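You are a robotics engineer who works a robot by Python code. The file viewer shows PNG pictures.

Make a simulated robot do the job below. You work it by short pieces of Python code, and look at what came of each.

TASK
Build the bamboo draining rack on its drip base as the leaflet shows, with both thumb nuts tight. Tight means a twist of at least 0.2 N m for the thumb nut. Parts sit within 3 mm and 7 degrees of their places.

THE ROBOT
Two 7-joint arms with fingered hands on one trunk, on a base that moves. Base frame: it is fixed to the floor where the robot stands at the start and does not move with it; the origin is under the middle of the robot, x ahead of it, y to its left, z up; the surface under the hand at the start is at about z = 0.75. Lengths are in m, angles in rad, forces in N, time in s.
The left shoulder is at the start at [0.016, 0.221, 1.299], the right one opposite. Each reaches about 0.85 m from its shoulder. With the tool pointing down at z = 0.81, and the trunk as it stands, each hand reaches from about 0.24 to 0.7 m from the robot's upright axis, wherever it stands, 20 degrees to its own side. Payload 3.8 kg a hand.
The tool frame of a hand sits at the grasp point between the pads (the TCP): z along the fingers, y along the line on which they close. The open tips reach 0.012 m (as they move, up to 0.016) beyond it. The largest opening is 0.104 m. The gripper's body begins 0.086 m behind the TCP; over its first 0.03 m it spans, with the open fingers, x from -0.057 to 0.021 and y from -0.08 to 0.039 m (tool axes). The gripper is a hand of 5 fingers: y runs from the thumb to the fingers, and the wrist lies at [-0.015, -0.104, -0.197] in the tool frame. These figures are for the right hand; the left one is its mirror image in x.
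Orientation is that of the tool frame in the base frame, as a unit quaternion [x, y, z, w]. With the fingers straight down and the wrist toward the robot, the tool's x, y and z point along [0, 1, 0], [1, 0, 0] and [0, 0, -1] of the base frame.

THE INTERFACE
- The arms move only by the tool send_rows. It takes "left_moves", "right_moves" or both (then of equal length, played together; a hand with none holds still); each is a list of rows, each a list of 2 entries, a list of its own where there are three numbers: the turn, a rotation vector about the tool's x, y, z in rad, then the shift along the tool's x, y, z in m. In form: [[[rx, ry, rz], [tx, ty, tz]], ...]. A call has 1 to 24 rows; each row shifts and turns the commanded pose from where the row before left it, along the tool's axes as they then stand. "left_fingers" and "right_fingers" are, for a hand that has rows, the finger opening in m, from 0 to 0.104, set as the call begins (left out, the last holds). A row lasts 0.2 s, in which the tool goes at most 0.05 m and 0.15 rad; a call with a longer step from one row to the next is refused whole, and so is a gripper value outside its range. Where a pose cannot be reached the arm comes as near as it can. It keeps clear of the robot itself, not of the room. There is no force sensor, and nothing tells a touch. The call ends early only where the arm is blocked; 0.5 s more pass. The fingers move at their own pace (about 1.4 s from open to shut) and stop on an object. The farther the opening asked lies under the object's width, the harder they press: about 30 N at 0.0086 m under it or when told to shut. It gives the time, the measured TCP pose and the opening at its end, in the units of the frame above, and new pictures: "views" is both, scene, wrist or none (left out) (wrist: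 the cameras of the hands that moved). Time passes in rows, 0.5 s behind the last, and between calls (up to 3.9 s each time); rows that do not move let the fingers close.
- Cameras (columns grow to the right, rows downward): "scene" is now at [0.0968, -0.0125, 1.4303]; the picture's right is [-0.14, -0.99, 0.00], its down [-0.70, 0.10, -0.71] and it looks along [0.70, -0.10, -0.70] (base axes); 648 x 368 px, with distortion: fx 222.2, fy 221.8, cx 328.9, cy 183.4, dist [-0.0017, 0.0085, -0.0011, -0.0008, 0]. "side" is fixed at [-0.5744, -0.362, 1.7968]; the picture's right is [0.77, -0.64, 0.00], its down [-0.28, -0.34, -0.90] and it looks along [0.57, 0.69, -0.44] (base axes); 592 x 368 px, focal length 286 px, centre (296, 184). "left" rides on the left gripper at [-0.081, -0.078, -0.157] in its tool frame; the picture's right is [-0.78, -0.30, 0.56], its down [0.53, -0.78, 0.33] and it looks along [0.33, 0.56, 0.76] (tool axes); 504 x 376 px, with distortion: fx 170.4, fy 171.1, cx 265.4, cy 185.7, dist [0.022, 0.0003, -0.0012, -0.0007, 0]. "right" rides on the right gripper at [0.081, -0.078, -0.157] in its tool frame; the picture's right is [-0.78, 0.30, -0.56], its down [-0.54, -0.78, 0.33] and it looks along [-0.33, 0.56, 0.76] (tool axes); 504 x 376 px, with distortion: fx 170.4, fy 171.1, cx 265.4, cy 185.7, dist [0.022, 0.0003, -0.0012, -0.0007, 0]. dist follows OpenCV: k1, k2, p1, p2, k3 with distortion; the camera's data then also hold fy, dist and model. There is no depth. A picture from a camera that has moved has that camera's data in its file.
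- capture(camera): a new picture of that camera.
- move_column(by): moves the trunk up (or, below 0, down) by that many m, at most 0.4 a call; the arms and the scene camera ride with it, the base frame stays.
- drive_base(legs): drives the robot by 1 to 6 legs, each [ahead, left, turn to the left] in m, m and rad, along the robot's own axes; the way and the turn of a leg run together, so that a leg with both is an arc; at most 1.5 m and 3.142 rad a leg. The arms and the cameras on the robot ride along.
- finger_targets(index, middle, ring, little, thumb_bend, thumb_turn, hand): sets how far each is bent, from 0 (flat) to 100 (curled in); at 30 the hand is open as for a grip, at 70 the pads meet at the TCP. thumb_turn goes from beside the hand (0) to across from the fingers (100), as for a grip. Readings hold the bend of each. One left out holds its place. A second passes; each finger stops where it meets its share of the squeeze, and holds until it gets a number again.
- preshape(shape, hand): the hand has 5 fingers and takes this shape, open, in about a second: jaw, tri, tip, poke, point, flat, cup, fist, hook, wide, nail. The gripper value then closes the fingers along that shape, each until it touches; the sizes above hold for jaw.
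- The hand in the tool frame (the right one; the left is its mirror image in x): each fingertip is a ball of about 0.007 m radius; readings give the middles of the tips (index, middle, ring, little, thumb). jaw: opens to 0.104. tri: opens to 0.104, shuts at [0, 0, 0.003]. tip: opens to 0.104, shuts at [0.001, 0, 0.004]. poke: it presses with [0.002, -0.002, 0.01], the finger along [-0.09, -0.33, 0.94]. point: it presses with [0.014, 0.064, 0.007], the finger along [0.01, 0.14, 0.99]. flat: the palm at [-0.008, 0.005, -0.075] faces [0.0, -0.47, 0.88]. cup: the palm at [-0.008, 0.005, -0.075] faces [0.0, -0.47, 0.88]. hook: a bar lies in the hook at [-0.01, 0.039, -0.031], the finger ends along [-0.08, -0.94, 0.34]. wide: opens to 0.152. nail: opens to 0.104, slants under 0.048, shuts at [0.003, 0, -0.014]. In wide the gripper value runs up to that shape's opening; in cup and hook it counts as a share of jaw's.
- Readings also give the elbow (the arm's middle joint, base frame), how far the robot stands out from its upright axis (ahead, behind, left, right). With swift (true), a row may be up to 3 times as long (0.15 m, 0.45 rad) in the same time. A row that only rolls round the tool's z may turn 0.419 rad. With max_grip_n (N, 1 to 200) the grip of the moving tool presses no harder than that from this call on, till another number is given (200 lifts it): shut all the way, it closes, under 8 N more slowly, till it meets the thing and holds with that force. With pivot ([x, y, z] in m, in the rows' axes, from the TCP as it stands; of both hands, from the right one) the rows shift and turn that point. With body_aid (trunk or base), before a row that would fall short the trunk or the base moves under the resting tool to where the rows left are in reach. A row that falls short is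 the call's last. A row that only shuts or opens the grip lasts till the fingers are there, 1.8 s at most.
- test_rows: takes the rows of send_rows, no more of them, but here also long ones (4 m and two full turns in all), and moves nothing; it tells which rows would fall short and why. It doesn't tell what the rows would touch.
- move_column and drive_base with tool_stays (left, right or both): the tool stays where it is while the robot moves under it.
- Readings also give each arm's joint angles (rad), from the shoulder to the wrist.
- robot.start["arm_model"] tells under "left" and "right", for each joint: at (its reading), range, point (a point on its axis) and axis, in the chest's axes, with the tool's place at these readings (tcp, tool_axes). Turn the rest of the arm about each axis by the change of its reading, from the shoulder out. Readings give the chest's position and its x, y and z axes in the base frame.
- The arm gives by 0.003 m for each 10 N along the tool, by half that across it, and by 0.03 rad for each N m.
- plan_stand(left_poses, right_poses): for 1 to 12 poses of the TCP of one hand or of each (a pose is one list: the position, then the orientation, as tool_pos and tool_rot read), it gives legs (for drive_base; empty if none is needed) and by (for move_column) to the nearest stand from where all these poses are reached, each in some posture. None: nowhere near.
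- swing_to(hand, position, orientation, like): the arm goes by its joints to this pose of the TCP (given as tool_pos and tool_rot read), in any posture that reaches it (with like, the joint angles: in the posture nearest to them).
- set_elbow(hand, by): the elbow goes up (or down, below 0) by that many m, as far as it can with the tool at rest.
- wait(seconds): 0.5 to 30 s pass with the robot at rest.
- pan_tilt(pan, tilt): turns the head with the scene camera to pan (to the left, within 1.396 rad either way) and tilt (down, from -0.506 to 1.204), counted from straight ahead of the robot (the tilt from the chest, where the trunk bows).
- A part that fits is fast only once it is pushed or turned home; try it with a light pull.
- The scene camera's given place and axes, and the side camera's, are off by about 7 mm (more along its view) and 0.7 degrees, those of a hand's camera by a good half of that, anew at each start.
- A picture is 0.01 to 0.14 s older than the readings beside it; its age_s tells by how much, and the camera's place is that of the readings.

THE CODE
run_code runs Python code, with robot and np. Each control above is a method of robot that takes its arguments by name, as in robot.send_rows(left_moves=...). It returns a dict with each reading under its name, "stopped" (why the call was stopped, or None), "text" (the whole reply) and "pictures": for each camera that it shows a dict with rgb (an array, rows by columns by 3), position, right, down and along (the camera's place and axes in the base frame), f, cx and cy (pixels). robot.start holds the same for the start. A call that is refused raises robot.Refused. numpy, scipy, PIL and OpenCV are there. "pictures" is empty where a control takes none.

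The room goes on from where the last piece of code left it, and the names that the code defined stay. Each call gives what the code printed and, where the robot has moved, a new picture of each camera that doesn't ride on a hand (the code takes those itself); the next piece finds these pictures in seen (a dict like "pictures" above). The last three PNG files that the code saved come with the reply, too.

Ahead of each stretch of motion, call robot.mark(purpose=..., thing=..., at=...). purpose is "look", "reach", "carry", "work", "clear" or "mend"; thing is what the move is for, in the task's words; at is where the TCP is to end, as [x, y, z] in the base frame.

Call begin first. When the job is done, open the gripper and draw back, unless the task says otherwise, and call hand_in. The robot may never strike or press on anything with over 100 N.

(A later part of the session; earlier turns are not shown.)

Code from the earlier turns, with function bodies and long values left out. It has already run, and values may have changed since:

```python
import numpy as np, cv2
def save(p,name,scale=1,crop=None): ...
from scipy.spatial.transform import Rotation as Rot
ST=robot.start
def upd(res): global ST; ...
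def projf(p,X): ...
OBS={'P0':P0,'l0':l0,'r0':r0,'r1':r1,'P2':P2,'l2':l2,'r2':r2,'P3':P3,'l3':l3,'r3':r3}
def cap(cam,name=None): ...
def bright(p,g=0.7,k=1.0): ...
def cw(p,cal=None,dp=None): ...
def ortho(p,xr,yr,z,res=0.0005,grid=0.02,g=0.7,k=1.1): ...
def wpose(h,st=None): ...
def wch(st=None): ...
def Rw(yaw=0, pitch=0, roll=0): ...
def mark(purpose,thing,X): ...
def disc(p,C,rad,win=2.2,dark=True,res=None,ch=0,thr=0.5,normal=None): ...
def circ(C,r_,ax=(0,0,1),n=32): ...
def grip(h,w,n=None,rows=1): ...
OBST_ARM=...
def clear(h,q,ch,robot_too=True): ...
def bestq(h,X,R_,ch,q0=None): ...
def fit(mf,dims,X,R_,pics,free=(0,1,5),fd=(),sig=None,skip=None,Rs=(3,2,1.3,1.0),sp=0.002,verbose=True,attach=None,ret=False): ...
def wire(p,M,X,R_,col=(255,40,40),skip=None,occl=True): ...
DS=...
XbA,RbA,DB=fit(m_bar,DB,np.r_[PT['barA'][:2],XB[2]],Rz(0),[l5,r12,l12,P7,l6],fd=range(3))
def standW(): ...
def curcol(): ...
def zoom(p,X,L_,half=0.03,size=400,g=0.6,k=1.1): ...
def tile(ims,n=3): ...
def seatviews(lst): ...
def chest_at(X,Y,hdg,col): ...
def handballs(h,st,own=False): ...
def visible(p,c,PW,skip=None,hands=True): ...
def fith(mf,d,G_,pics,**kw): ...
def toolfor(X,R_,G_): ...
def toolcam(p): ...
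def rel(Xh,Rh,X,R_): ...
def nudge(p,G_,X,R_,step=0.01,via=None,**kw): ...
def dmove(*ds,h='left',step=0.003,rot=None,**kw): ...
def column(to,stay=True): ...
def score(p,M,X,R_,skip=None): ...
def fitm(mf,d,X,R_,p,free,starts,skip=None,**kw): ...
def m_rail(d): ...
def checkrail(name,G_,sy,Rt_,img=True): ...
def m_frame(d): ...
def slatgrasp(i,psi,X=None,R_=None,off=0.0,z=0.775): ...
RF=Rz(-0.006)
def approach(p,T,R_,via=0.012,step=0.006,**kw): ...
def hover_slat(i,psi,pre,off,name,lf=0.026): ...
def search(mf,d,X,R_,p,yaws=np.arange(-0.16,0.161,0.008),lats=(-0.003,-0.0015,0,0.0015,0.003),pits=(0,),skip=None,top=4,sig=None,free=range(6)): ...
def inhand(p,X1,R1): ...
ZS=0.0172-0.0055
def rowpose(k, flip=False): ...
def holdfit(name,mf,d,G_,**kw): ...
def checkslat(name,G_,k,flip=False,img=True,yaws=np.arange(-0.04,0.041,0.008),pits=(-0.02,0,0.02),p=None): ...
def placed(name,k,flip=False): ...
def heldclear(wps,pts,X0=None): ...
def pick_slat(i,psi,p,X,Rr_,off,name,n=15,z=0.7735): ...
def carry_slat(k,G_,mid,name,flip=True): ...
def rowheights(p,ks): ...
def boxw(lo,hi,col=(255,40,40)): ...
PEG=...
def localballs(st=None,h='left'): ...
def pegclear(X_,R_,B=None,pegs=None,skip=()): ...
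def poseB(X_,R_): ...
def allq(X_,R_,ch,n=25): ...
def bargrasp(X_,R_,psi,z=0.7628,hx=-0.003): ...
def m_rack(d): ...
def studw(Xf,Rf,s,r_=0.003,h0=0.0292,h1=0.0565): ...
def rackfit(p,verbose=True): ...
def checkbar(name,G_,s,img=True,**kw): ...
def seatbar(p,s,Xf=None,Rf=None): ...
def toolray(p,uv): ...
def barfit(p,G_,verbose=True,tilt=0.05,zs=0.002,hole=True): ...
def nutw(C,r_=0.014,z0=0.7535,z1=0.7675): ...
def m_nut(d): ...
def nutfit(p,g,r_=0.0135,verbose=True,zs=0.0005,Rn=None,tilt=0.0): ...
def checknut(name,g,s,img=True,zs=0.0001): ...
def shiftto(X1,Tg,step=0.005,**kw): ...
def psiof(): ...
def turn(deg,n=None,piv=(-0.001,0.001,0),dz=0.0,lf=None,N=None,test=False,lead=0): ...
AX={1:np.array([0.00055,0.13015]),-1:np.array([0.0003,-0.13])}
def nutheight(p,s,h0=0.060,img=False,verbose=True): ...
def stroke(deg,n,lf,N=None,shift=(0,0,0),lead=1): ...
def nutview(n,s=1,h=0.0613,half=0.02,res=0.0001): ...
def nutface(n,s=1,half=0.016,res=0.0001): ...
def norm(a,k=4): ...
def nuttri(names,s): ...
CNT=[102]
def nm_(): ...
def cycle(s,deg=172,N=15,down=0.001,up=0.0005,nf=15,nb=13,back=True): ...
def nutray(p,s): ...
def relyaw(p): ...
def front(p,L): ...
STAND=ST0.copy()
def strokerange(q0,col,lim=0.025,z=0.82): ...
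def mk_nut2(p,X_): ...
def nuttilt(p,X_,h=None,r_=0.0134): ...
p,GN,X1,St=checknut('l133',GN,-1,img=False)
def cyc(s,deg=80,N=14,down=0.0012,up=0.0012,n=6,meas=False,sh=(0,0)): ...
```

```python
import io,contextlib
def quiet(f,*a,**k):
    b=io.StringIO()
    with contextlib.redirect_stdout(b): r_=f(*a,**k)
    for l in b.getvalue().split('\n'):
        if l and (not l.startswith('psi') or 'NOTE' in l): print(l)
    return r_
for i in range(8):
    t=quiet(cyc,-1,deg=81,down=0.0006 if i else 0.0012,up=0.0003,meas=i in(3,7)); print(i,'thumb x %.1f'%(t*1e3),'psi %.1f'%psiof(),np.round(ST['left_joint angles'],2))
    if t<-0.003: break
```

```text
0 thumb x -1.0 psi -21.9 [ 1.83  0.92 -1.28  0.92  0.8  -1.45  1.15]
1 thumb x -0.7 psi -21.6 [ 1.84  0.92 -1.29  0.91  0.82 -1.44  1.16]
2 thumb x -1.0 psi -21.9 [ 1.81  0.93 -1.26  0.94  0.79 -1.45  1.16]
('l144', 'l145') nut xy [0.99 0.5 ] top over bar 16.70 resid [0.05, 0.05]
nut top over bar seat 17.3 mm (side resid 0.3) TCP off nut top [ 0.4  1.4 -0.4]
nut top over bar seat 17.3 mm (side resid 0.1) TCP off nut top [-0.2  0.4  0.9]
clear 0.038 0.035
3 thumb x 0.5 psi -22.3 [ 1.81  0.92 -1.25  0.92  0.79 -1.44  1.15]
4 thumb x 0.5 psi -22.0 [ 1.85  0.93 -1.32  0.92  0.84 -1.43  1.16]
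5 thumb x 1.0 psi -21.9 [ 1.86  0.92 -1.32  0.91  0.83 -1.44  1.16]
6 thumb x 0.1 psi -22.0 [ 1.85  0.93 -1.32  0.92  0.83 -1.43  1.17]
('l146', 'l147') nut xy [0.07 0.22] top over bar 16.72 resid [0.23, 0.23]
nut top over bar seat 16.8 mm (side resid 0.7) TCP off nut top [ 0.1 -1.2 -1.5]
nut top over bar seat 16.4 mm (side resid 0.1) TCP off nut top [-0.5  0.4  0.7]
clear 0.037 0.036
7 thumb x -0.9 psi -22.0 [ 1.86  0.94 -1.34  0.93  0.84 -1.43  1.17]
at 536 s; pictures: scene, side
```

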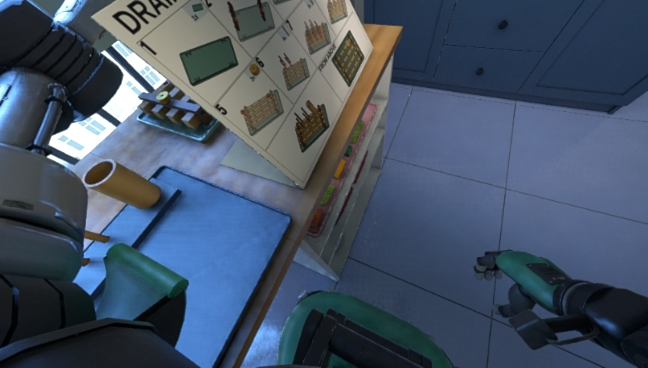

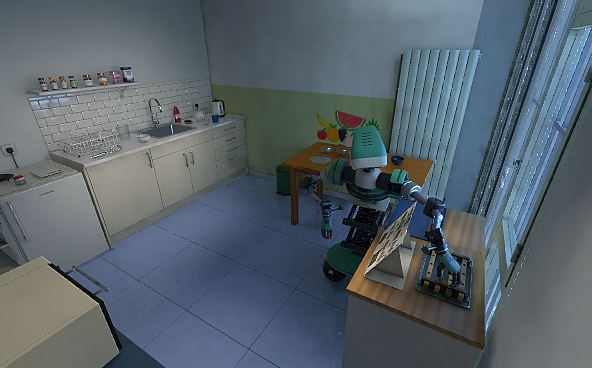

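```python
for i in range(9):
    t=quiet(cyc,-1,deg=81,N=18,down=0.0005,up=0.0003,meas=i in(4,8)); print(i,'thumb x %.1f'%(t*1e3),'psi %.1f'%psiof(),np.round(ST['left_joint angles'],2))
    if t<-0.0028: break
p=cap('left',nm_()); nutheight(p,-1); save(nutview('l%d'%(CNT[0]-1),-1),'a.png')
```

```text
0 thumb x -1.0 psi -21.9 [ 1.89  0.93 -1.39  0.92  0.87 -1.42  1.18]
1 thumb x 0.0 psi -21.9 [ 1.86  0.93 -1.37  0.92  0.86 -1.41  1.18]
2 thumb x -0.2 psi -21.8 [ 1.89  0.93 -1.41  0.92  0.89 -1.41  1.18]
3 thumb x -1.0 psi -21.8 [ 1.89  0.94 -1.42  0.92  0.88 -1.41  1.19]
('l148', 'l149') nut xy [1.01 0.49] top over bar 14.77 resid [0.04, 0.04]
nut top over bar seat 15.4 mm (side resid 0.4) TCP off nut top [ 1.4  2.  -0.1]
nut top over bar seat 15.6 mm (side resid 0.1) TCP off nut top [ 0.9 -0.2 -0. ]
clear 0.04 0.033
4 thumb x -2.4 psi -21.8 [ 1.89  0.93 -1.42  0.91  0.88 -1.41  1.18]
5 thumb x -5.5 psi -22.0 [ 1.92  0.94 -1.47  0.92  0.92 -1.4   1.19]
nut top over bar seat 15.7 mm (side resid 0.1) TCP off nut top [ 1.1  0.4 -0.1]
l150 [-1.3 -0.4 -0.3] [ 2.  3. -6.]
at 570 s; pictures: scene, side, a.png
```

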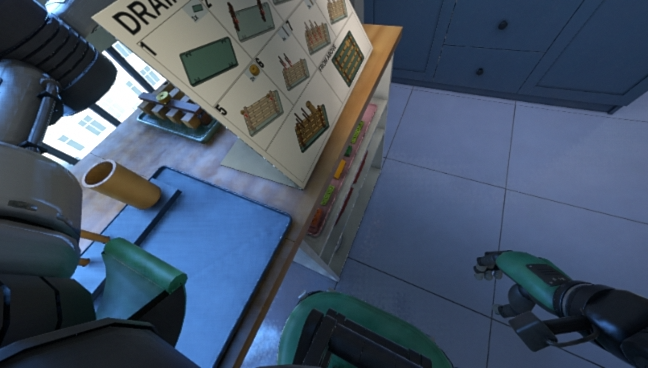

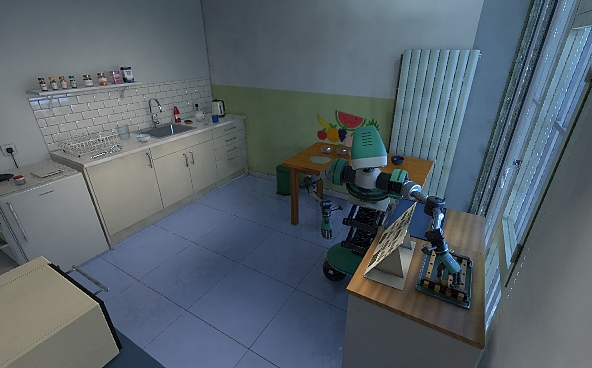

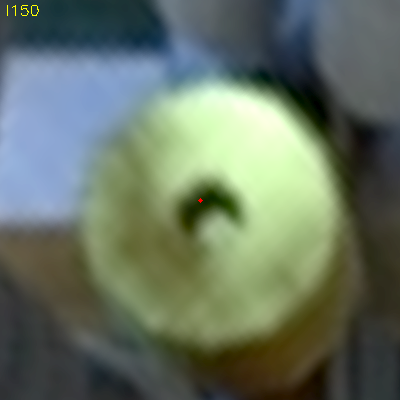

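```python
mark('work','thumb nut',wpose('left')[0])
stroke(60,8,0.0,N=30)
pa=cap('left',nm_()); qa=np.array(ST['left_joint angles'])
mark('clear','thumb nut',wpose('left')[0])
grip('left',0.036)
pb=cap('left',nm_())
Xa,Ra=relyaw(pa); Xb,Rb=relyaw(pb)
print('spring-back',((Xb-Xa)*1e3).round(1),(Rot.from_matrix(Rb@Ra.T).as_rotvec()*1e3).round(1))
save(np.hstack([bright(pa),bright(pb)]),'a.png',1.6)
```

```text
psi -81.4 at [0.4002 0.2053 0.8172] zax [-0.006 -0.005] grip 0.0117 tips [[-8.0, 16.2, 5.5], [11.5, 6.2, 2.3], [-10.8, -15.5, 2.2]] q [ 1.84  1.11 -1.32  0.91  1.48 -1.04 -0.08] t 573.3
left grip 0.0353 bend [56.0, 56.0, 96.0, 97.0, 57.0, 100.0] tips [[-7.9, 24.8, 3.9], [8.7, 25.3, 4.4], [25.6, -6.1, -56.5], [36.4, -7.2, -63.3], [-0.7, -26.5, 3.2]]
spring-back [-3.4 -1.7  0.9] [ -2.8  -4.2 -14.2]
at 575 s; pictures: scene, side, a.png
```

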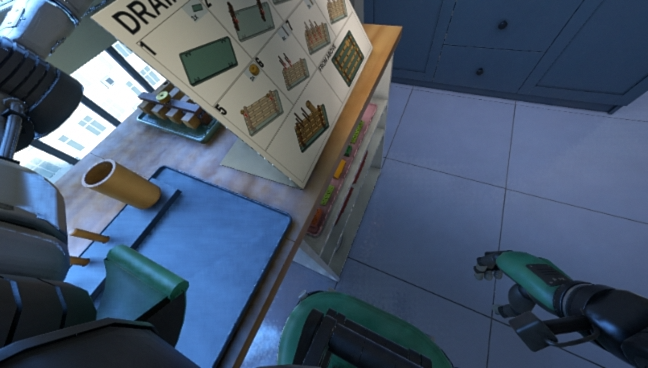

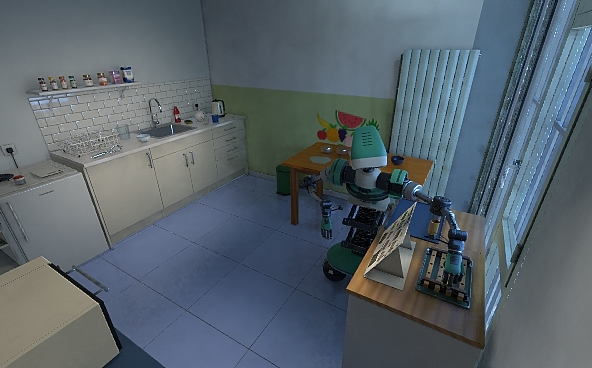

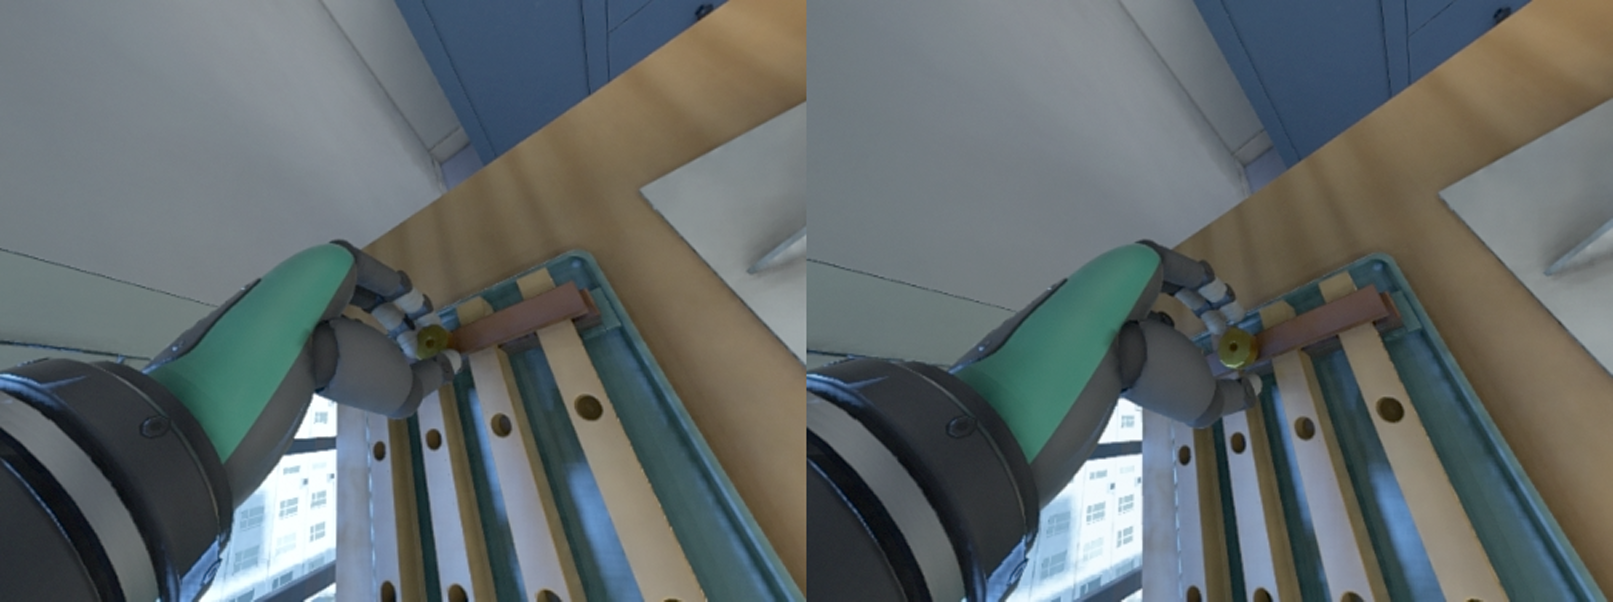

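```python
print(AX)
for s in AX: 
    try: print(s,nutheight(pb,s))
    except Exception as e: print(s,e)
print(rackfit(pb))
ims=[zoom(pb,np.array([0.398,0.204,0.81]),[],0.04,500),zoom(pa,np.array([0.398,0.204,0.81]),[],0.04,500)]
save(tile(ims,2),'a.png')
print([k for k in OBS][-30:])
print(ST['left_fingertips'], curcol())
```

```text
{1: array([0.0006, 0.1301]), -1: array([ 0.0005, -0.1293])}
nut top over bar seat 16.6 mm (side resid 0.0) TCP off nut top [  -1.7 -258.7   -2.9]
1 (np.float64(0.06000000000000001), array([-0.0017, -0.2587, -0.0029]))
nut top over bar seat 15.9 mm (side resid 0.2) TCP off nut top [ 1.1  0.7 -0.9]
-1 (np.float64(0.05929135929985859), array([ 0.0011,  0.0007, -0.0009]))
fit d [ 0.1 -0.2 -0.   5.  -8.1  2.3] dims [0.] sd [0.1 0.1 0.2 2.5 2.  0.9] n/med [(935, 0.31)]
(array([0.3965, 0.3351, 0.7602]), array([[ 0.9999,  0.0105, -0.0081],
       [-0.0106,  0.9999, -0.005 ],
       [ 0.008 ,  0.0051,  1.    ]]))
['l121', 'l122', 'l123a', 'l123', 'l124', 'l125a', 'l125', 'l126', 'l127', 'l128', 'l129', 'l130', 'l131', 'l132', 'l133', 'l134', 'l135', 'l140', 'l141', 'l142', 'l143', 'l144', 'l145', 'l146', 'l147', 'l148', 'l149', 'l150', 'l151', 'l152']
[[-0.0079, 0.0248, 0.0039], [0.0087, 0.0253, 0.0044], [0.0256, -0.0061, -0.0565], [0.0364, -0.0072, -0.0633], [-0.0007, -0.0265, 0.0032]] -0.28
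at 575 s; pictures: a.png
```

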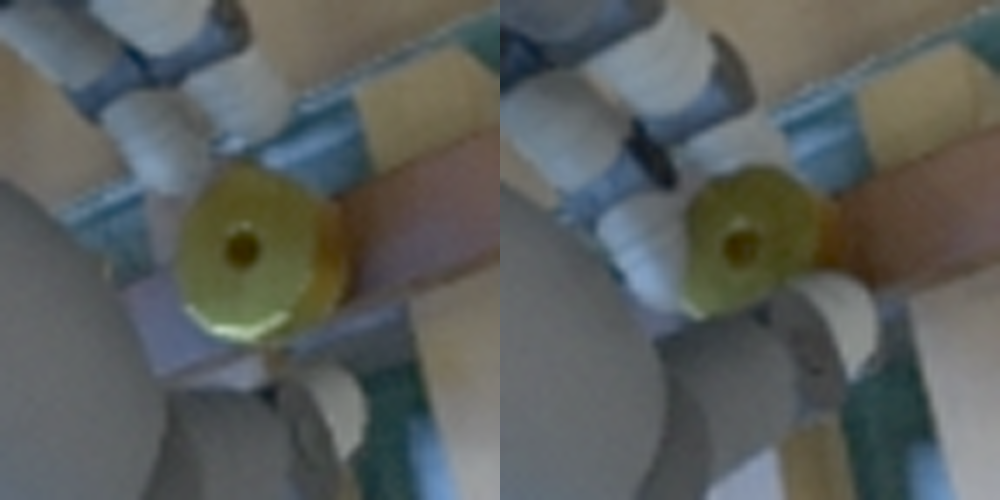

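```python
print(DS,ZS,DB); print((localballs()*1e3).round(0))
# which stored pictures see the pegs best
sc=[]
for k,p in OBS.items():
    try:
        c=cw(p); X=np.array([0.30,0.89,0.80]); v=X-c['position']; u=projf(c,[X])[0]
        if v@c['along']>0 and 20<u[0]<p['rgb'].shape[1]-20 and 20<u[1]<p['rgb'].shape[0]-20: sc.append((round(float(v@c['along']/p['f'])*1e3,2),k,u.round().tolist(),c['position'].round(2).tolist()))
    except Exception as e: pass
for s in sorted(sc)[:25]: print(s)
```

```text
[0.3197 0.0207 0.0239 0.0192 0.0057 0.2605] 0.0117 [0.1843 0.0182 0.0078]
[[  -8.   25.    4.    7.]
 [  -8.   26.    1.    7.]
 [  -8.   28.   -1.    7.]
 [  -9.   30.   -3.    7.]
 [  -9.   32.   -6.    7.]
 [  -9.   33.   -8.    8.]
 [ -10.   35.  -14.    8.]
 [ -10.   36.  -19.    8.]
 [ -11.   38.  -24.    8.]
 [ -11.   39.  -29.    8.]
 [ -12.   41.  -34.    8.]
 [ -12.   38.  -43.    8.]
 [ -13.   36.  -52.    8.]
 [ -14.   33.  -62.    8.]
 [ -15.   31.  -71.    8.]
 [   9.   25.    4.    7.]
 [   9.   27.    2.    7.]
 [   8.   29.   -1.    7.]
 [   8.   30.   -3.    7.]
 [   8.   32.   -6.    7.]
 [   8.   34.   -8.    8.]
 [   8.   35.  -13.    8.]
 [   8.   36.  -18.    8.]
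 [   7.   38.  -24.    8.]
 [   7.   39.  -29.    8.]
 [   7.   41.  -34.    8.]
 [   6.   38.  -43.    8.]
 [   6.   36.  -52.    8.]
 [   6.   33.  -62.    8.]
 [   5.   31.  -71.    8.]
 [  26.   -6.  -56.    7.]
 [  26.   -3.  -54.    7.]
 [  26.    0.  -52.    7.]
 [  26.    3.  -50.    7.]
 [  25.    6.  -48.    7.]
 [  25.    9.  -45.    8.]
 [  25.   13.  -44.    8.]
 [  25.   17.  -43.    8.]
 [  25.   20.  -42.    8.]
 [  25.   24.  -41.    8.]
 [  25.   28.  -41.    8.]
 [  25.   28.  -48.    8.]
 [  25.   28.  -56.    8.]
 [  25.   28.  -64.    8.]
 [  25.   28.  -72.    8.]
 [  36.   -7.  -63.    7.]
 [  36.   -5.  -61.    7.]
 [  36.   -2.  -59.    7.]
 [  36.   -0.  -56.    7.]
 [  37.    2.  -54.    7.]
 [  37.    5.  -52.    8.]
 [  37.    8.  -51.    8.]
 [  37.   11.  -49.    8.]
 [  37.   15.  -48.    8.]
 [  37.   18.  -47.    8.]
 [  37.   21.  -45.    8.]
 [  37.   22.  -52.    8.]
 [  37.   24.  -59.    8.]
 [  37.   25.  -66.    8.]
 [  37.   27.  -73.    8.]
 [  -1.  -26.    3.    8.]
 [  -1.  -28.   -0.    8.]
 [  -1.  -29.   -4.    8.]
 [  -1.  -30.   -7.    9.]
 [  -1.  -31.  -11.    9.]
 [  -1.  -32.  -14.    9.]
 [  -1.  -34.  -18.    9.]
 [  -1.  -35.  -21.   10.]
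 [  -1.  -33.  -34.   14.]
 [  -1.  -31.  -41.   14.]
 [  -1.  -30.  -49.   14.]
 [  -2.  -29.  -56.   14.]
 [  -2.  -28.  -63.   14.]
 [  -2.  -26.  -70.   14.]
 [  -2.  -25.  -78.   14.]
 [  -2.  -24.  -85.   14.]
 [   2.   15.  -85.   24.]
 [   2.  -15. -105.   24.]
 [   2.  -40. -125.   24.]
 [  30.   15.  -85.   24.]
 [  30.  -15. -105.   24.]
 [  30.  -40. -125.   24.]
 [  15.  -65. -150.   40.]
 [  15. -104. -197.   45.]
 [ -81.  -78. -157.   24.]]
(0.56, 'l59', [369.0, 270.0], [0.3, 0.9, 0.92])
(0.65, 'l58', [358.0, 247.0], [0.31, 0.9, 0.93])
(0.65, 'l58a', [360.0, 249.0], [0.31, 0.9, 0.93])
(0.82, 'l57', [358.0, 247.0], [0.32, 0.91, 0.97])
(1.32, 'l6', [453.0, 205.0], [0.27, 0.99, 1.11])
(1.35, 'l17', [399.0, 289.0], [0.28, 0.86, 1.12])
(1.48, 'l15', [362.0, 282.0], [0.25, 0.88, 1.12])
(1.49, 'l16', [361.0, 279.0], [0.25, 0.88, 1.12])
(1.56, 'P74', [46.0, 331.0], [-0.13, 0.7, 1.16])
(1.56, 'P84', [46.0, 331.0], [-0.13, 0.7, 1.16])
(1.6, 'l13', [200.0, 153.0], [0.15, 1.11, 0.93])
(1.6, 'l14', [200.0, 153.0], [0.15, 1.11, 0.93])
(1.67, 'r5', [120.0, 228.0], [0.06, 0.8, 1.07])
(2.01, 'l12', [240.0, 174.0], [0.16, 1.11, 1.02])
(2.16, 'r16', [139.0, 54.0], [-0.05, 0.68, 1.14])
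(2.29, 'l5', [336.0, 139.0], [0.05, 0.94, 1.15])
(2.33, 'P7', [324.0, 104.0], [-0.07, 0.89, 1.21])
(2.33, 'P8', [324.0, 104.0], [-0.07, 0.89, 1.21])
(2.33, 'P9', [324.0, 104.0], [-0.07, 0.89, 1.21])
(2.34, 'P10', [324.0, 104.0], [-0.07, 0.89, 1.21])
(2.36, 'l110', [114.0, 261.0], [0.37, 0.36, 0.97])
(2.36, 'l92', [116.0, 261.0], [0.37, 0.36, 0.97])
(2.37, 'l101', [115.0, 261.0], [0.37, 0.36, 0.97])
(2.37, 'l104', [114.0, 260.0], [0.37, 0.36, 0.97])
(2.37, 'l107', [114.0, 260.0], [0.37, 0.36, 0.97])
at 575 s; pictures: none, as the robot has not moved
```

```python
save(np.vstack([np.hstack([bright(OBS['l59']),bright(OBS['l57'])]),np.hstack([bright(OBS['l13']),bright(OBS['r5'])])]),'a.png',1.8)
print([k for k in OBS if not k[0] in 'lr'])
```

```text
['P0', 'P2', 'P3', 'P4', 'P5', 'P6', 'P7', 'P8', 'P9', 'P10', 'P12', 'P15', 'P16', 'P17', 'P19', 'P20', 'P29', 'P74', 'P84']
at 575 s; pictures: a.png
```

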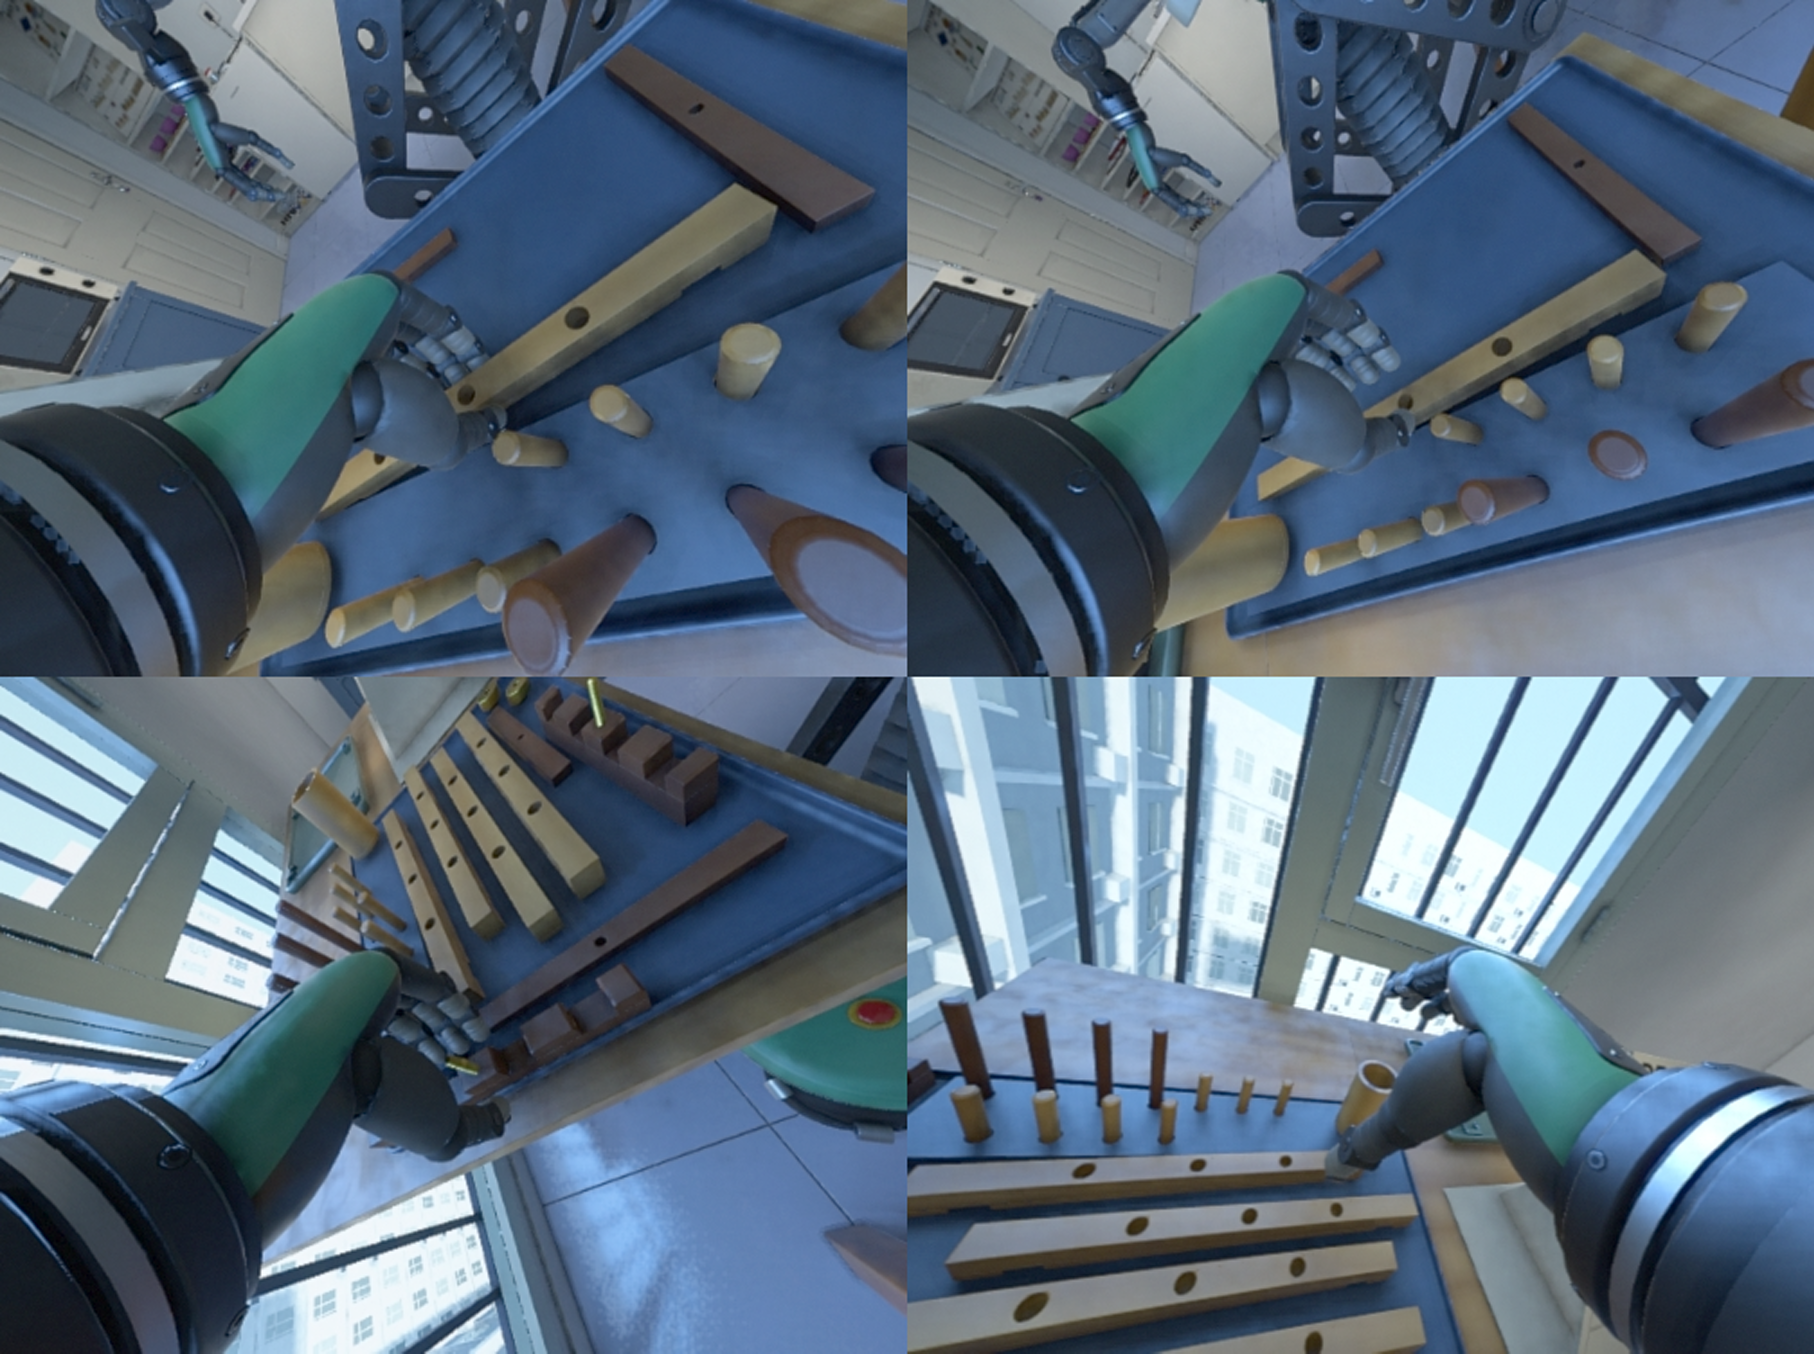

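```python
def m_cyl(L):
    def f(d): return dict(segs=np.zeros((0,2,3)),boxes=[],cyl=[((0,0),d[0],0.004,L)])
    return f
pics=[OBS[k] for k in('l57','l58','l59')]
for p in pics: p.pop('occ',None)
ims=[]
for k in ['L2','L3','L4','p1','p2','p3','p4','p5','p6','p7']:
    c,r_,zt=PEG[k]; L=zt-0.7655-0.004
    try:
        X1,R1,d=fit(m_cyl(L),[0.0058],np.r_[c,0.7655],np.eye(3),pics,free=(0,1,3,4),fd=(0,),sig=[.003,.003,.003,.05,.05,.05,.001],Rs=(4,3,2,1.3),verbose=False)
        print(k,'base',X1.round(4),'top',(X1+R1[:,2]*(zt-0.7655)).round(4),'r',(d*1e3).round(2))
        for p in pics[::2]:
            ims.append(zoom(p,X1+R1[:,2]*L/2,wire(p,m_cyl(L)(d),X1,R1)+[(circ(X1+R1[:,2]*(zt-0.7655),d[0]-0.0012),(0,255,0)),(circ(X1,d[0]),(0,255,0))],0.03,300))
    except Exception as e: print(k,e)
save(tile(ims,5),'a.png')
```

```text
L2 base [0.3126 0.9558 0.7655] top [0.3129 0.9537 0.862 ] r [6.46]
L3 base [0.3125 0.9079 0.7655] top [0.3137 0.9088 0.862 ] r [6.92]
L4 base [0.3129 0.8673 0.7655] top [0.3125 0.8663 0.862 ] r [5.96]
p1 base [0.2736 0.9708 0.7655] top [0.2737 0.9711 0.815 ] r [6.11]
p2 base [0.274  0.929  0.7655] top [0.2739 0.929  0.815 ] r [6.13]
p3 base [0.2715 0.8871 0.7655] top [0.2672 0.8851 0.8148] r [6.88]
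p4 base [0.2727 0.8454 0.7655] top [0.2716 0.844  0.815 ] r [6.53]
p5 base [0.3117 0.8242 0.7655] top [0.3116 0.824  0.815 ] r [4.96]
p6 base [0.313  0.7829 0.7655] top [0.3126 0.7832 0.815 ] r [6.12]
p7 base [0.3129 0.7418 0.7655] top [0.3125 0.7417 0.815 ] r [6.11]
at 575 s; pictures: a.png
```

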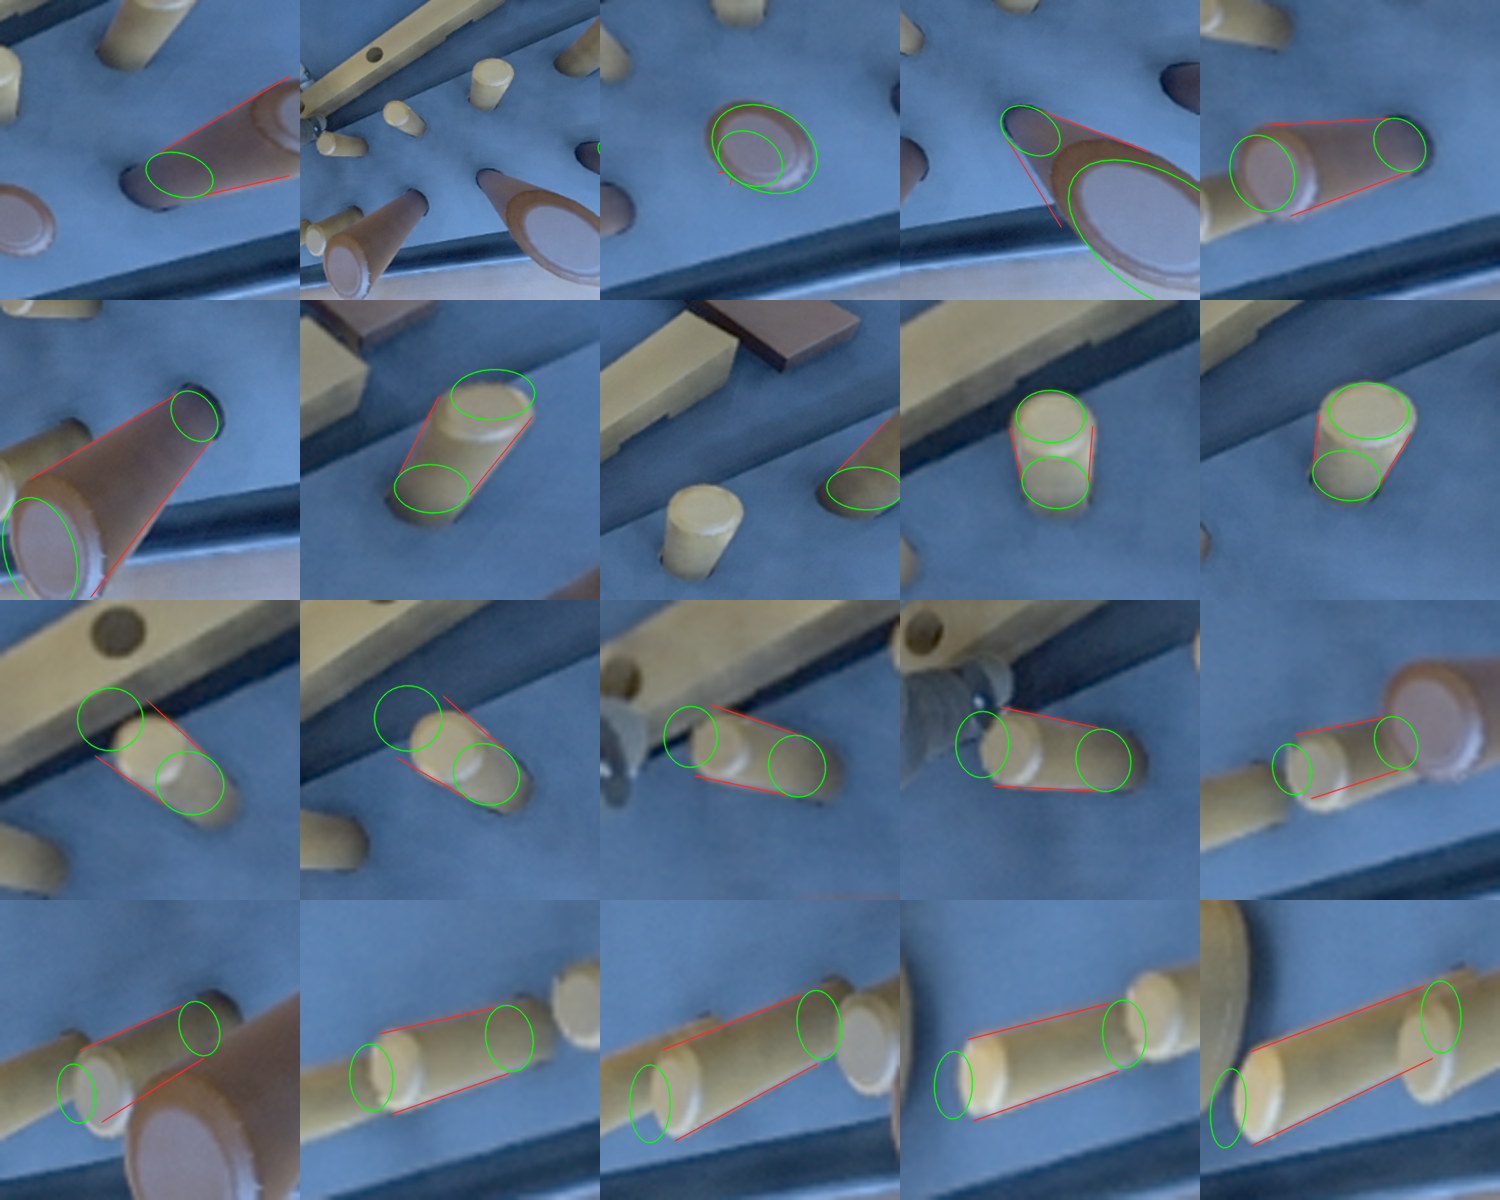

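```python
def triB(op):
    g=(op+0.0145)/2
    st=dict(ST); st['left_fingertips']=[[-0.0082,g,0.004],[0.0087,g,0.004],[0.0256,-0.0061,-0.0565],[0.0364,-0.0072,-0.0633],[-0.0005,-g-0.001,0.0032]]
    return localballs(st)
B24=triB(0.024); B10=triB(0.009)
XF2,RF2=np.array([0.3986,0.3342,0.7595]),RF
def holeW(k,j,Xf=XF2,Rf=RF2): return Xf+Rf@np.array([(2.5-k)*0.048,j*0.075,ZS+DS[2]])
print(holeW(1,1),holeW(4,-1))
OB0=dict(OBST_ARM)
def reachtab(X,pegs,skip,cols,psis,B=B24):
    for psi in psis:
        R_=Rw(psi); pc=pegclear(X,R_,B,pegs,skip)[0] if len([k for k in pegs if k not in skip]) else (99,'',0)
        row=[]
        for col in cols:
            q,c=bestq('left',X,R_,chest_at(*STAND,col),q0=np.array([1.0,0.5,-0.8,1.6,0.5,-1.0,0.0]))
            row.append('  --  ' if q is None else '%5.0f '%(c[0]*1e3))
        print('  psi',psi,''.join(row),pc[:2])
OBST_ARM={}
cols=[0,-0.05,-0.1,-0.15,-0.2]
for k in ['L1','L4','p1','p4','p7']:
    c,r_,zt=PEG[k]; print(k); pg={n:v for n,v in PEG.items() if (k[0]=='L' or n[0]!='L')}
    reachtab(np.r_[c,zt-0.008],pg,(k,),cols,[-225,-200,-180,-160,-135,-110,-90,-60])
OBST_ARM=OB0
```

```text
[0.471  0.4088 0.7951] [0.3262 0.2596 0.7951]
L1
  psi -225   134   134   --    --    --   (14.5, 'L2')
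  psi -200   134   134   134   --    --   (24.8, 'L2')
  psi -180   130   130   132   132   --   (23.4, 'L2')
  psi -160   123   123   132   127   125  (16.1, 'L2')
  psi -135   134   134   134   134   134  (6.1, 'L2')
  psi -110    92   134   134   134   134  (-3.1, 'L2')
  psi -90    66    60   134   134   134  (0.6, 'L2')
  psi -60    27   --    --    134   134  (-1.2, 'L2')
L4
  psi -225   134   134   134   134   --   (5.4, 'L3')
  psi -200   134   134   134   134   --   (17.1, 'L3')
  psi -180   128   127   127   129   --   (24.3, 'L3')
  psi -160   128   127   131   134   127  (23.5, 'L3')
  psi -135   134   134   134   134   134  (12.7, 'L3')
  psi -110   134   134   134   134   134  (2.7, 'L3')
  psi -90   134   134   134   134   134  (-0.4, 'L3')
  psi -60   134   134    36   134     1  (8.0, 'L3')
p1
  psi -225    87    87    87   --    --   (14.1, 'p2')
  psi -200    87    87    87    87   --   (24.4, 'p2')
  psi -180    87    87    87    87   --   (23.4, 'p2')
  psi -160    87    87    87    87    87  (16.0, 'p2')
  psi -135    87    87    87    87    87  (6.1, 'p2')
  psi -110    72    62    87    87    87  (-3.3, 'p2')
  psi -90    87    87    32    87    87  (0.2, 'p2')
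  psi -60   --    --    --     87    87  (-1.6, 'p2')
p4
  psi -225    87    87    87    87    87  (3.1, 'p5')
  psi -200    87    87    87    87    87  (2.0, 'p5')
  psi -180    87    87    87    87   --   (8.3, 'p5')
  psi -160    87    87    87    87    87  (17.0, 'p5')
  psi -135    87    87    87    87    87  (12.7, 'p3')
  psi -110    87    87    87    87    87  (2.7, 'p3')
  psi -90    87    87    87    87    87  (-0.2, 'p3')
  psi -60    87    87    87   --    --   (1.7, 'p5')
p7
  psi -225    87    87    87    87    87  (4.9, 'p6')
  psi -200    87    87    87    87    87  (16.8, 'p6')
  psi -180    87    87    87    87    87  (20.9, 'cup')
  psi -160    87    87    87    87    87  (17.1, 'cup')
  psi -135    87    87    87    87    87  (13.6, 'p6')
  psi -110    87    87    87    87    87  (3.4, 'p6')
  psi -90    87    87    87    87    87  (-0.1, 'p6')
  psi -60    87    87    87    87   --   (7.6, 'p6')
at 575 s; pictures: none, as the robot has not moved
```

```python
ZT=0.7951
def rackpegs(names):
    out={}
    for (k,j) in names:
        h=holeW(k,j); long=(k<=2 and j>=0); out[(k,j)]=(h[:2],0.0062,0.892 if long else 0.845)
    return out
LONG=[(1,0),(2,0),(1,1),(2,1)]; SHORT=[(2,-1),(3,-1),(4,-1),(3,0),(4,0),(3,1),(4,1)]
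OBST_ARM={}
cols=[0,-0.05,-0.1,-0.15,-0.2]
for kj in [(1,0),(2,1),(2,-1),(3,0),(3,1),(4,-1),(4,0),(4,1)]:
    pg={str(k):v for k,v in rackpegs(LONG+SHORT).items()}; c,_,zt=pg[str(kj)]; print(kj)
    reachtab(np.r_[c,zt-0.008],pg,(str(kj),),cols,[-180,-160,-135,-120,-105,-90,-70,-50])
OBST_ARM=OB0
```

```text
(1, 0)
  psi -180   --    --    --    --    --   (6.7, '(2, 0)')
  psi -160   --    --    --    --    --   (3.9, '(2, 0)')
  psi -135   --    --    --    --    --   (11.5, '(2, 0)')
  psi -120   --    --    --    --    --   (18.9, '(2, 0)')
  psi -105   --    --    --     30    27  (25.9, '(2, 0)')
  psi -90   --    --     51    50    50  (31.3, '(1, 1)')
  psi -70   --     61    61    61    61  (30.3, '(2, 0)')
  psi -50    64    64    64    64    64  (21.4, '(2, 0)')
(2, 1)
  psi -180   --    --    --    --    --   (6.8, '(1, 1)')
  psi -160   --    --    --    --     13  (10.7, '(1, 1)')
  psi -135   --     36    35    34    30  (20.9, '(1, 1)')
  psi -120    54    50    51    51    48  (27.7, '(1, 1)')
  psi -105    73    72    71    70    70  (29.7, '(2, 0)')
  psi -90    97    96    95    95    95  (30.6, '(1, 1)')
  psi -70   109   109   109   109   109  (23.4, '(1, 1)')
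  psi -50   101   101   101   101   101  (14.9, '(1, 1)')
(2, -1)
  psi -180   --    --    --    --    --   (6.7, '(3, -1)')
  psi -160   --    --    --    --    --   (3.9, '(3, -1)')
  psi -135   --    --    --    --    --   (11.5, '(3, -1)')
  psi -120   --    --    --    --    --   (18.9, '(3, -1)')
  psi -105   --    --    --    --     53  (25.9, '(3, -1)')
  psi -90   --    --    --     50    77  (26.3, '(2, 0)')
  psi -70   --    --     60    74    96  (29.7, '(2, 0)')
  psi -50   --    --     55    67    87  (21.4, '(3, -1)')
(3, 0)
  psi -180   --    --    --    --    --   (-0.7, '(2, 0)')
  psi -160   --    --    --    --    --   (3.9, '(4, 0)')
  psi -135   --    --    --     79    77  (11.5, '(4, 0)')
  psi -120   --    --     98    96    95  (7.1, '(2, 0)')
  psi -105   --    106   106   106   106  (1.8, '(2, 0)')
  psi -90    84    84    84    84    84  (-1.4, '(2, 0)')
  psi -70    63    63    63    63    63  (-5.4, '(2, 0)')
  psi -50    54    54    54    54    54  (-6.1, '(2, 0)')
(3, 1)
  psi -180   --    --    --     58    58  (-0.7, '(2, 1)')
  psi -160   --    --     62    60    59  (3.9, '(4, 1)')
  psi -135   --     80    78    77    77  (11.5, '(4, 1)')
  psi -120   100    97    96    96    96  (7.1, '(2, 1)')
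  psi -105   107   107   107   107   107  (1.8, '(2, 1)')
  psi -90    84    84    84    84    84  (-1.4, '(2, 1)')
  psi -70    63    63    63    63    63  (-5.4, '(2, 1)')
  psi -50    54    54    54    54    54  (-6.1, '(2, 1)')
(4, -1)
  psi -180   --    --    --    --    --   (6.8, '(3, -1)')
  psi -160   --    --    --    --    --   (10.7, '(3, -1)')
  psi -135   --    --    --    --     50  (20.9, '(3, -1)')
  psi -120   --    --    --     53    76  (27.7, '(3, -1)')
  psi -105   --    --     59    59    59  (32.5, '(4, 0)')
  psi -90   --     37    37    37    37  (30.6, '(3, -1)')
  psi -70   --     18    18    18    18  (23.4, '(3, -1)')
  psi -50   --     10    10    10    10  (14.9, '(3, -1)')
(4, 0)
  psi -180   --    --    --    --    --   (6.8, '(3, 0)')
  psi -160   --    --    --     50    78  (10.7, '(3, 0)')
  psi -135   --     96   111   111   111  (20.9, '(3, 0)')
  psi -120   --     86    86    86    86  (27.7, '(3, 0)')
  psi -105    59    59    59    59    59  (29.7, '(4, -1)')
  psi -90    38    38    38    38    38  (30.6, '(3, 0)')
  psi -70    18    18    18    18    18  (23.4, '(3, 0)')
  psi -50    10    10    10    10    10  (14.9, '(3, 0)')
(4, 1)
  psi -180   --    --     99   100   100  (6.8, '(3, 1)')
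  psi -160   --    105   105   105   105  (10.7, '(3, 1)')
  psi -135   111   111   111   111   111  (20.9, '(3, 1)')
  psi -120    86    86    86    86    86  (27.7, '(3, 1)')
  psi -105    60    60    60    60    60  (29.7, '(4, 0)')
  psi -90    38    38    38    38    38  (30.6, '(3, 1)')
  psi -70    18    18    18    18    18  (23.4, '(3, 1)')
  psi -50    10    10    10    10    10  (14.9, '(3, 1)')
at 575 s; pictures: none, as the robot has not moved
```

```python
from collections import defaultdict
HM=defaultdict(list)
keys=[k for k in OBS if k[0]=='l' and k[1:].isdigit() and int(k[1:])>=100]
for k in keys:
    p=OBS[k]; p.pop('occ',None); c=cw(p)
    if not(0.15<c['position'][1]<0.62): continue
    try: Xf,Rf=rackfit(p,False)
    except Exception as e: continue
    for kk in(1,2,3,4):
        for j in(1,0,-1):
            C=holeW(kk,j,Xf,Rf)
            pts=circ(C,0.009,n=8)
            if not visible(p,c,pts+[0,0,0.0005],'rack').all(): continue
            d=disc(p,C,0.0058,win=1.75,ch=0)
            if d is None: continue
            v=C-c['position']; el=np.degrees(np.arctan2(-v[2],np.hypot(*v[:2])))
            if 0.6<d[2]<1.4 and el>35: HM[(kk,j)].append([*(Rf.T@d[1])[:2]*1e3,d[2],np.linalg.norm(v),el])
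for kj in sorted(HM):
    a=np.array(HM[kj]); print(kj,len(a),'med',np.median(a,0).round(2),'sd',a.std(0).round(2)[:3])
```

```text
(1, -1) 8 med [-0.01  0.43  1.21  0.22 52.31] sd [0.12 0.54 0.01]
(1, 0) 10 med [-0.08 -0.45  1.23  0.2  59.77] sd [0.4  0.33 0.06]
(1, 1) 22 med [ 0.18  0.1   1.1   0.25 45.11] sd [0.11 0.34 0.04]
(2, -1) 10 med [-0.07  0.32  1.2   0.2  62.62] sd [0.13 0.45 0.04]
(2, 0) 24 med [-0.21 -0.    1.09  0.28 41.17] sd [0.07 0.25 0.04]
(2, 1) 10 med [-0.15 -0.6   1.15  0.19 67.59] sd [0.06 0.38 0.05]
(3, -1) 24 med [-0.37  0.11  1.14  0.22 56.12] sd [0.12 0.33 0.02]
(3, 0) 30 med [-0.34 -0.01  1.13  0.24 49.51] sd [0.08 0.4  0.03]
(3, 1) 16 med [-0.16 -0.28  1.13  0.19 63.71] sd [0.09 0.37 0.05]
(4, -1) 25 med [-0.33  0.02  1.13  0.21 60.79] sd [0.11 0.34 0.02]
(4, 0) 13 med [-0.11 -0.6   1.17  0.18 74.04] sd [0.16 0.61 0.02]
(4, 1) 9 med [ 0.03 -0.94  1.14  0.19 68.78] sd [0.18 0.47 0.01]
at 575 s; pictures: none, as the robot has not moved
```

```python
cand=[]
for k in [k for k in OBS if k[0]=='l' and k[1:].isdigit() and int(k[1:])>=30]:
    p=OBS[k]; c=cw(p)
    if not(0.15<c['position'][1]<0.62): continue
    for kk in(1,2,3,4):
        for j in(1,0,-1):
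            C=holeW(kk,j); v=C-c['position']
            if int(k[1:])>=70 and visible(p,c,circ(C,0.009,n=8)+[0,0,0.001],'rack').all(): cand.append((float(v@c['along']),k,kk,j,np.degrees(np.arctan2(-v[2],np.hypot(*v[:2])))))
cand.sort(); seen_=set(); ims=[]
for dist,k,kk,j,el in cand:
    key=(kk,j,round(el/8))
    if key in seen_: continue
    seen_.add(key); p=OBS[k]; Xf,Rf=rackfit(p,False); C=holeW(kk,j,Xf,Rf)
    im=ortho(p,(C[0]-0.013,C[0]+0.013),(C[1]-0.013,C[1]+0.013),C[2],0.026/300,0,0.5,1.2)
    cv2.circle(im,(150,150),int(0.006/0.026*300),(0,255,0),1); cv2.putText(im,f'{k} {kk},{j} el{el:.0f} d{dist:.2f}',(3,14),0,0.45,(255,255,0),1)
    v=cw(p)['position']-C; v=v[:2]/np.linalg.norm(v[:2]); cv2.line(im,(int(150-v[1]*110),int(150-v[0]*110)),(int(150-v[1]*140),int(150-v[0]*140)),(255,0,0),2)
    ims.append(im[:300,:300])
    if len(ims)==15: break
save(tile(ims,5),'a.png')
```

```text
at 575 s; pictures: a.png
```

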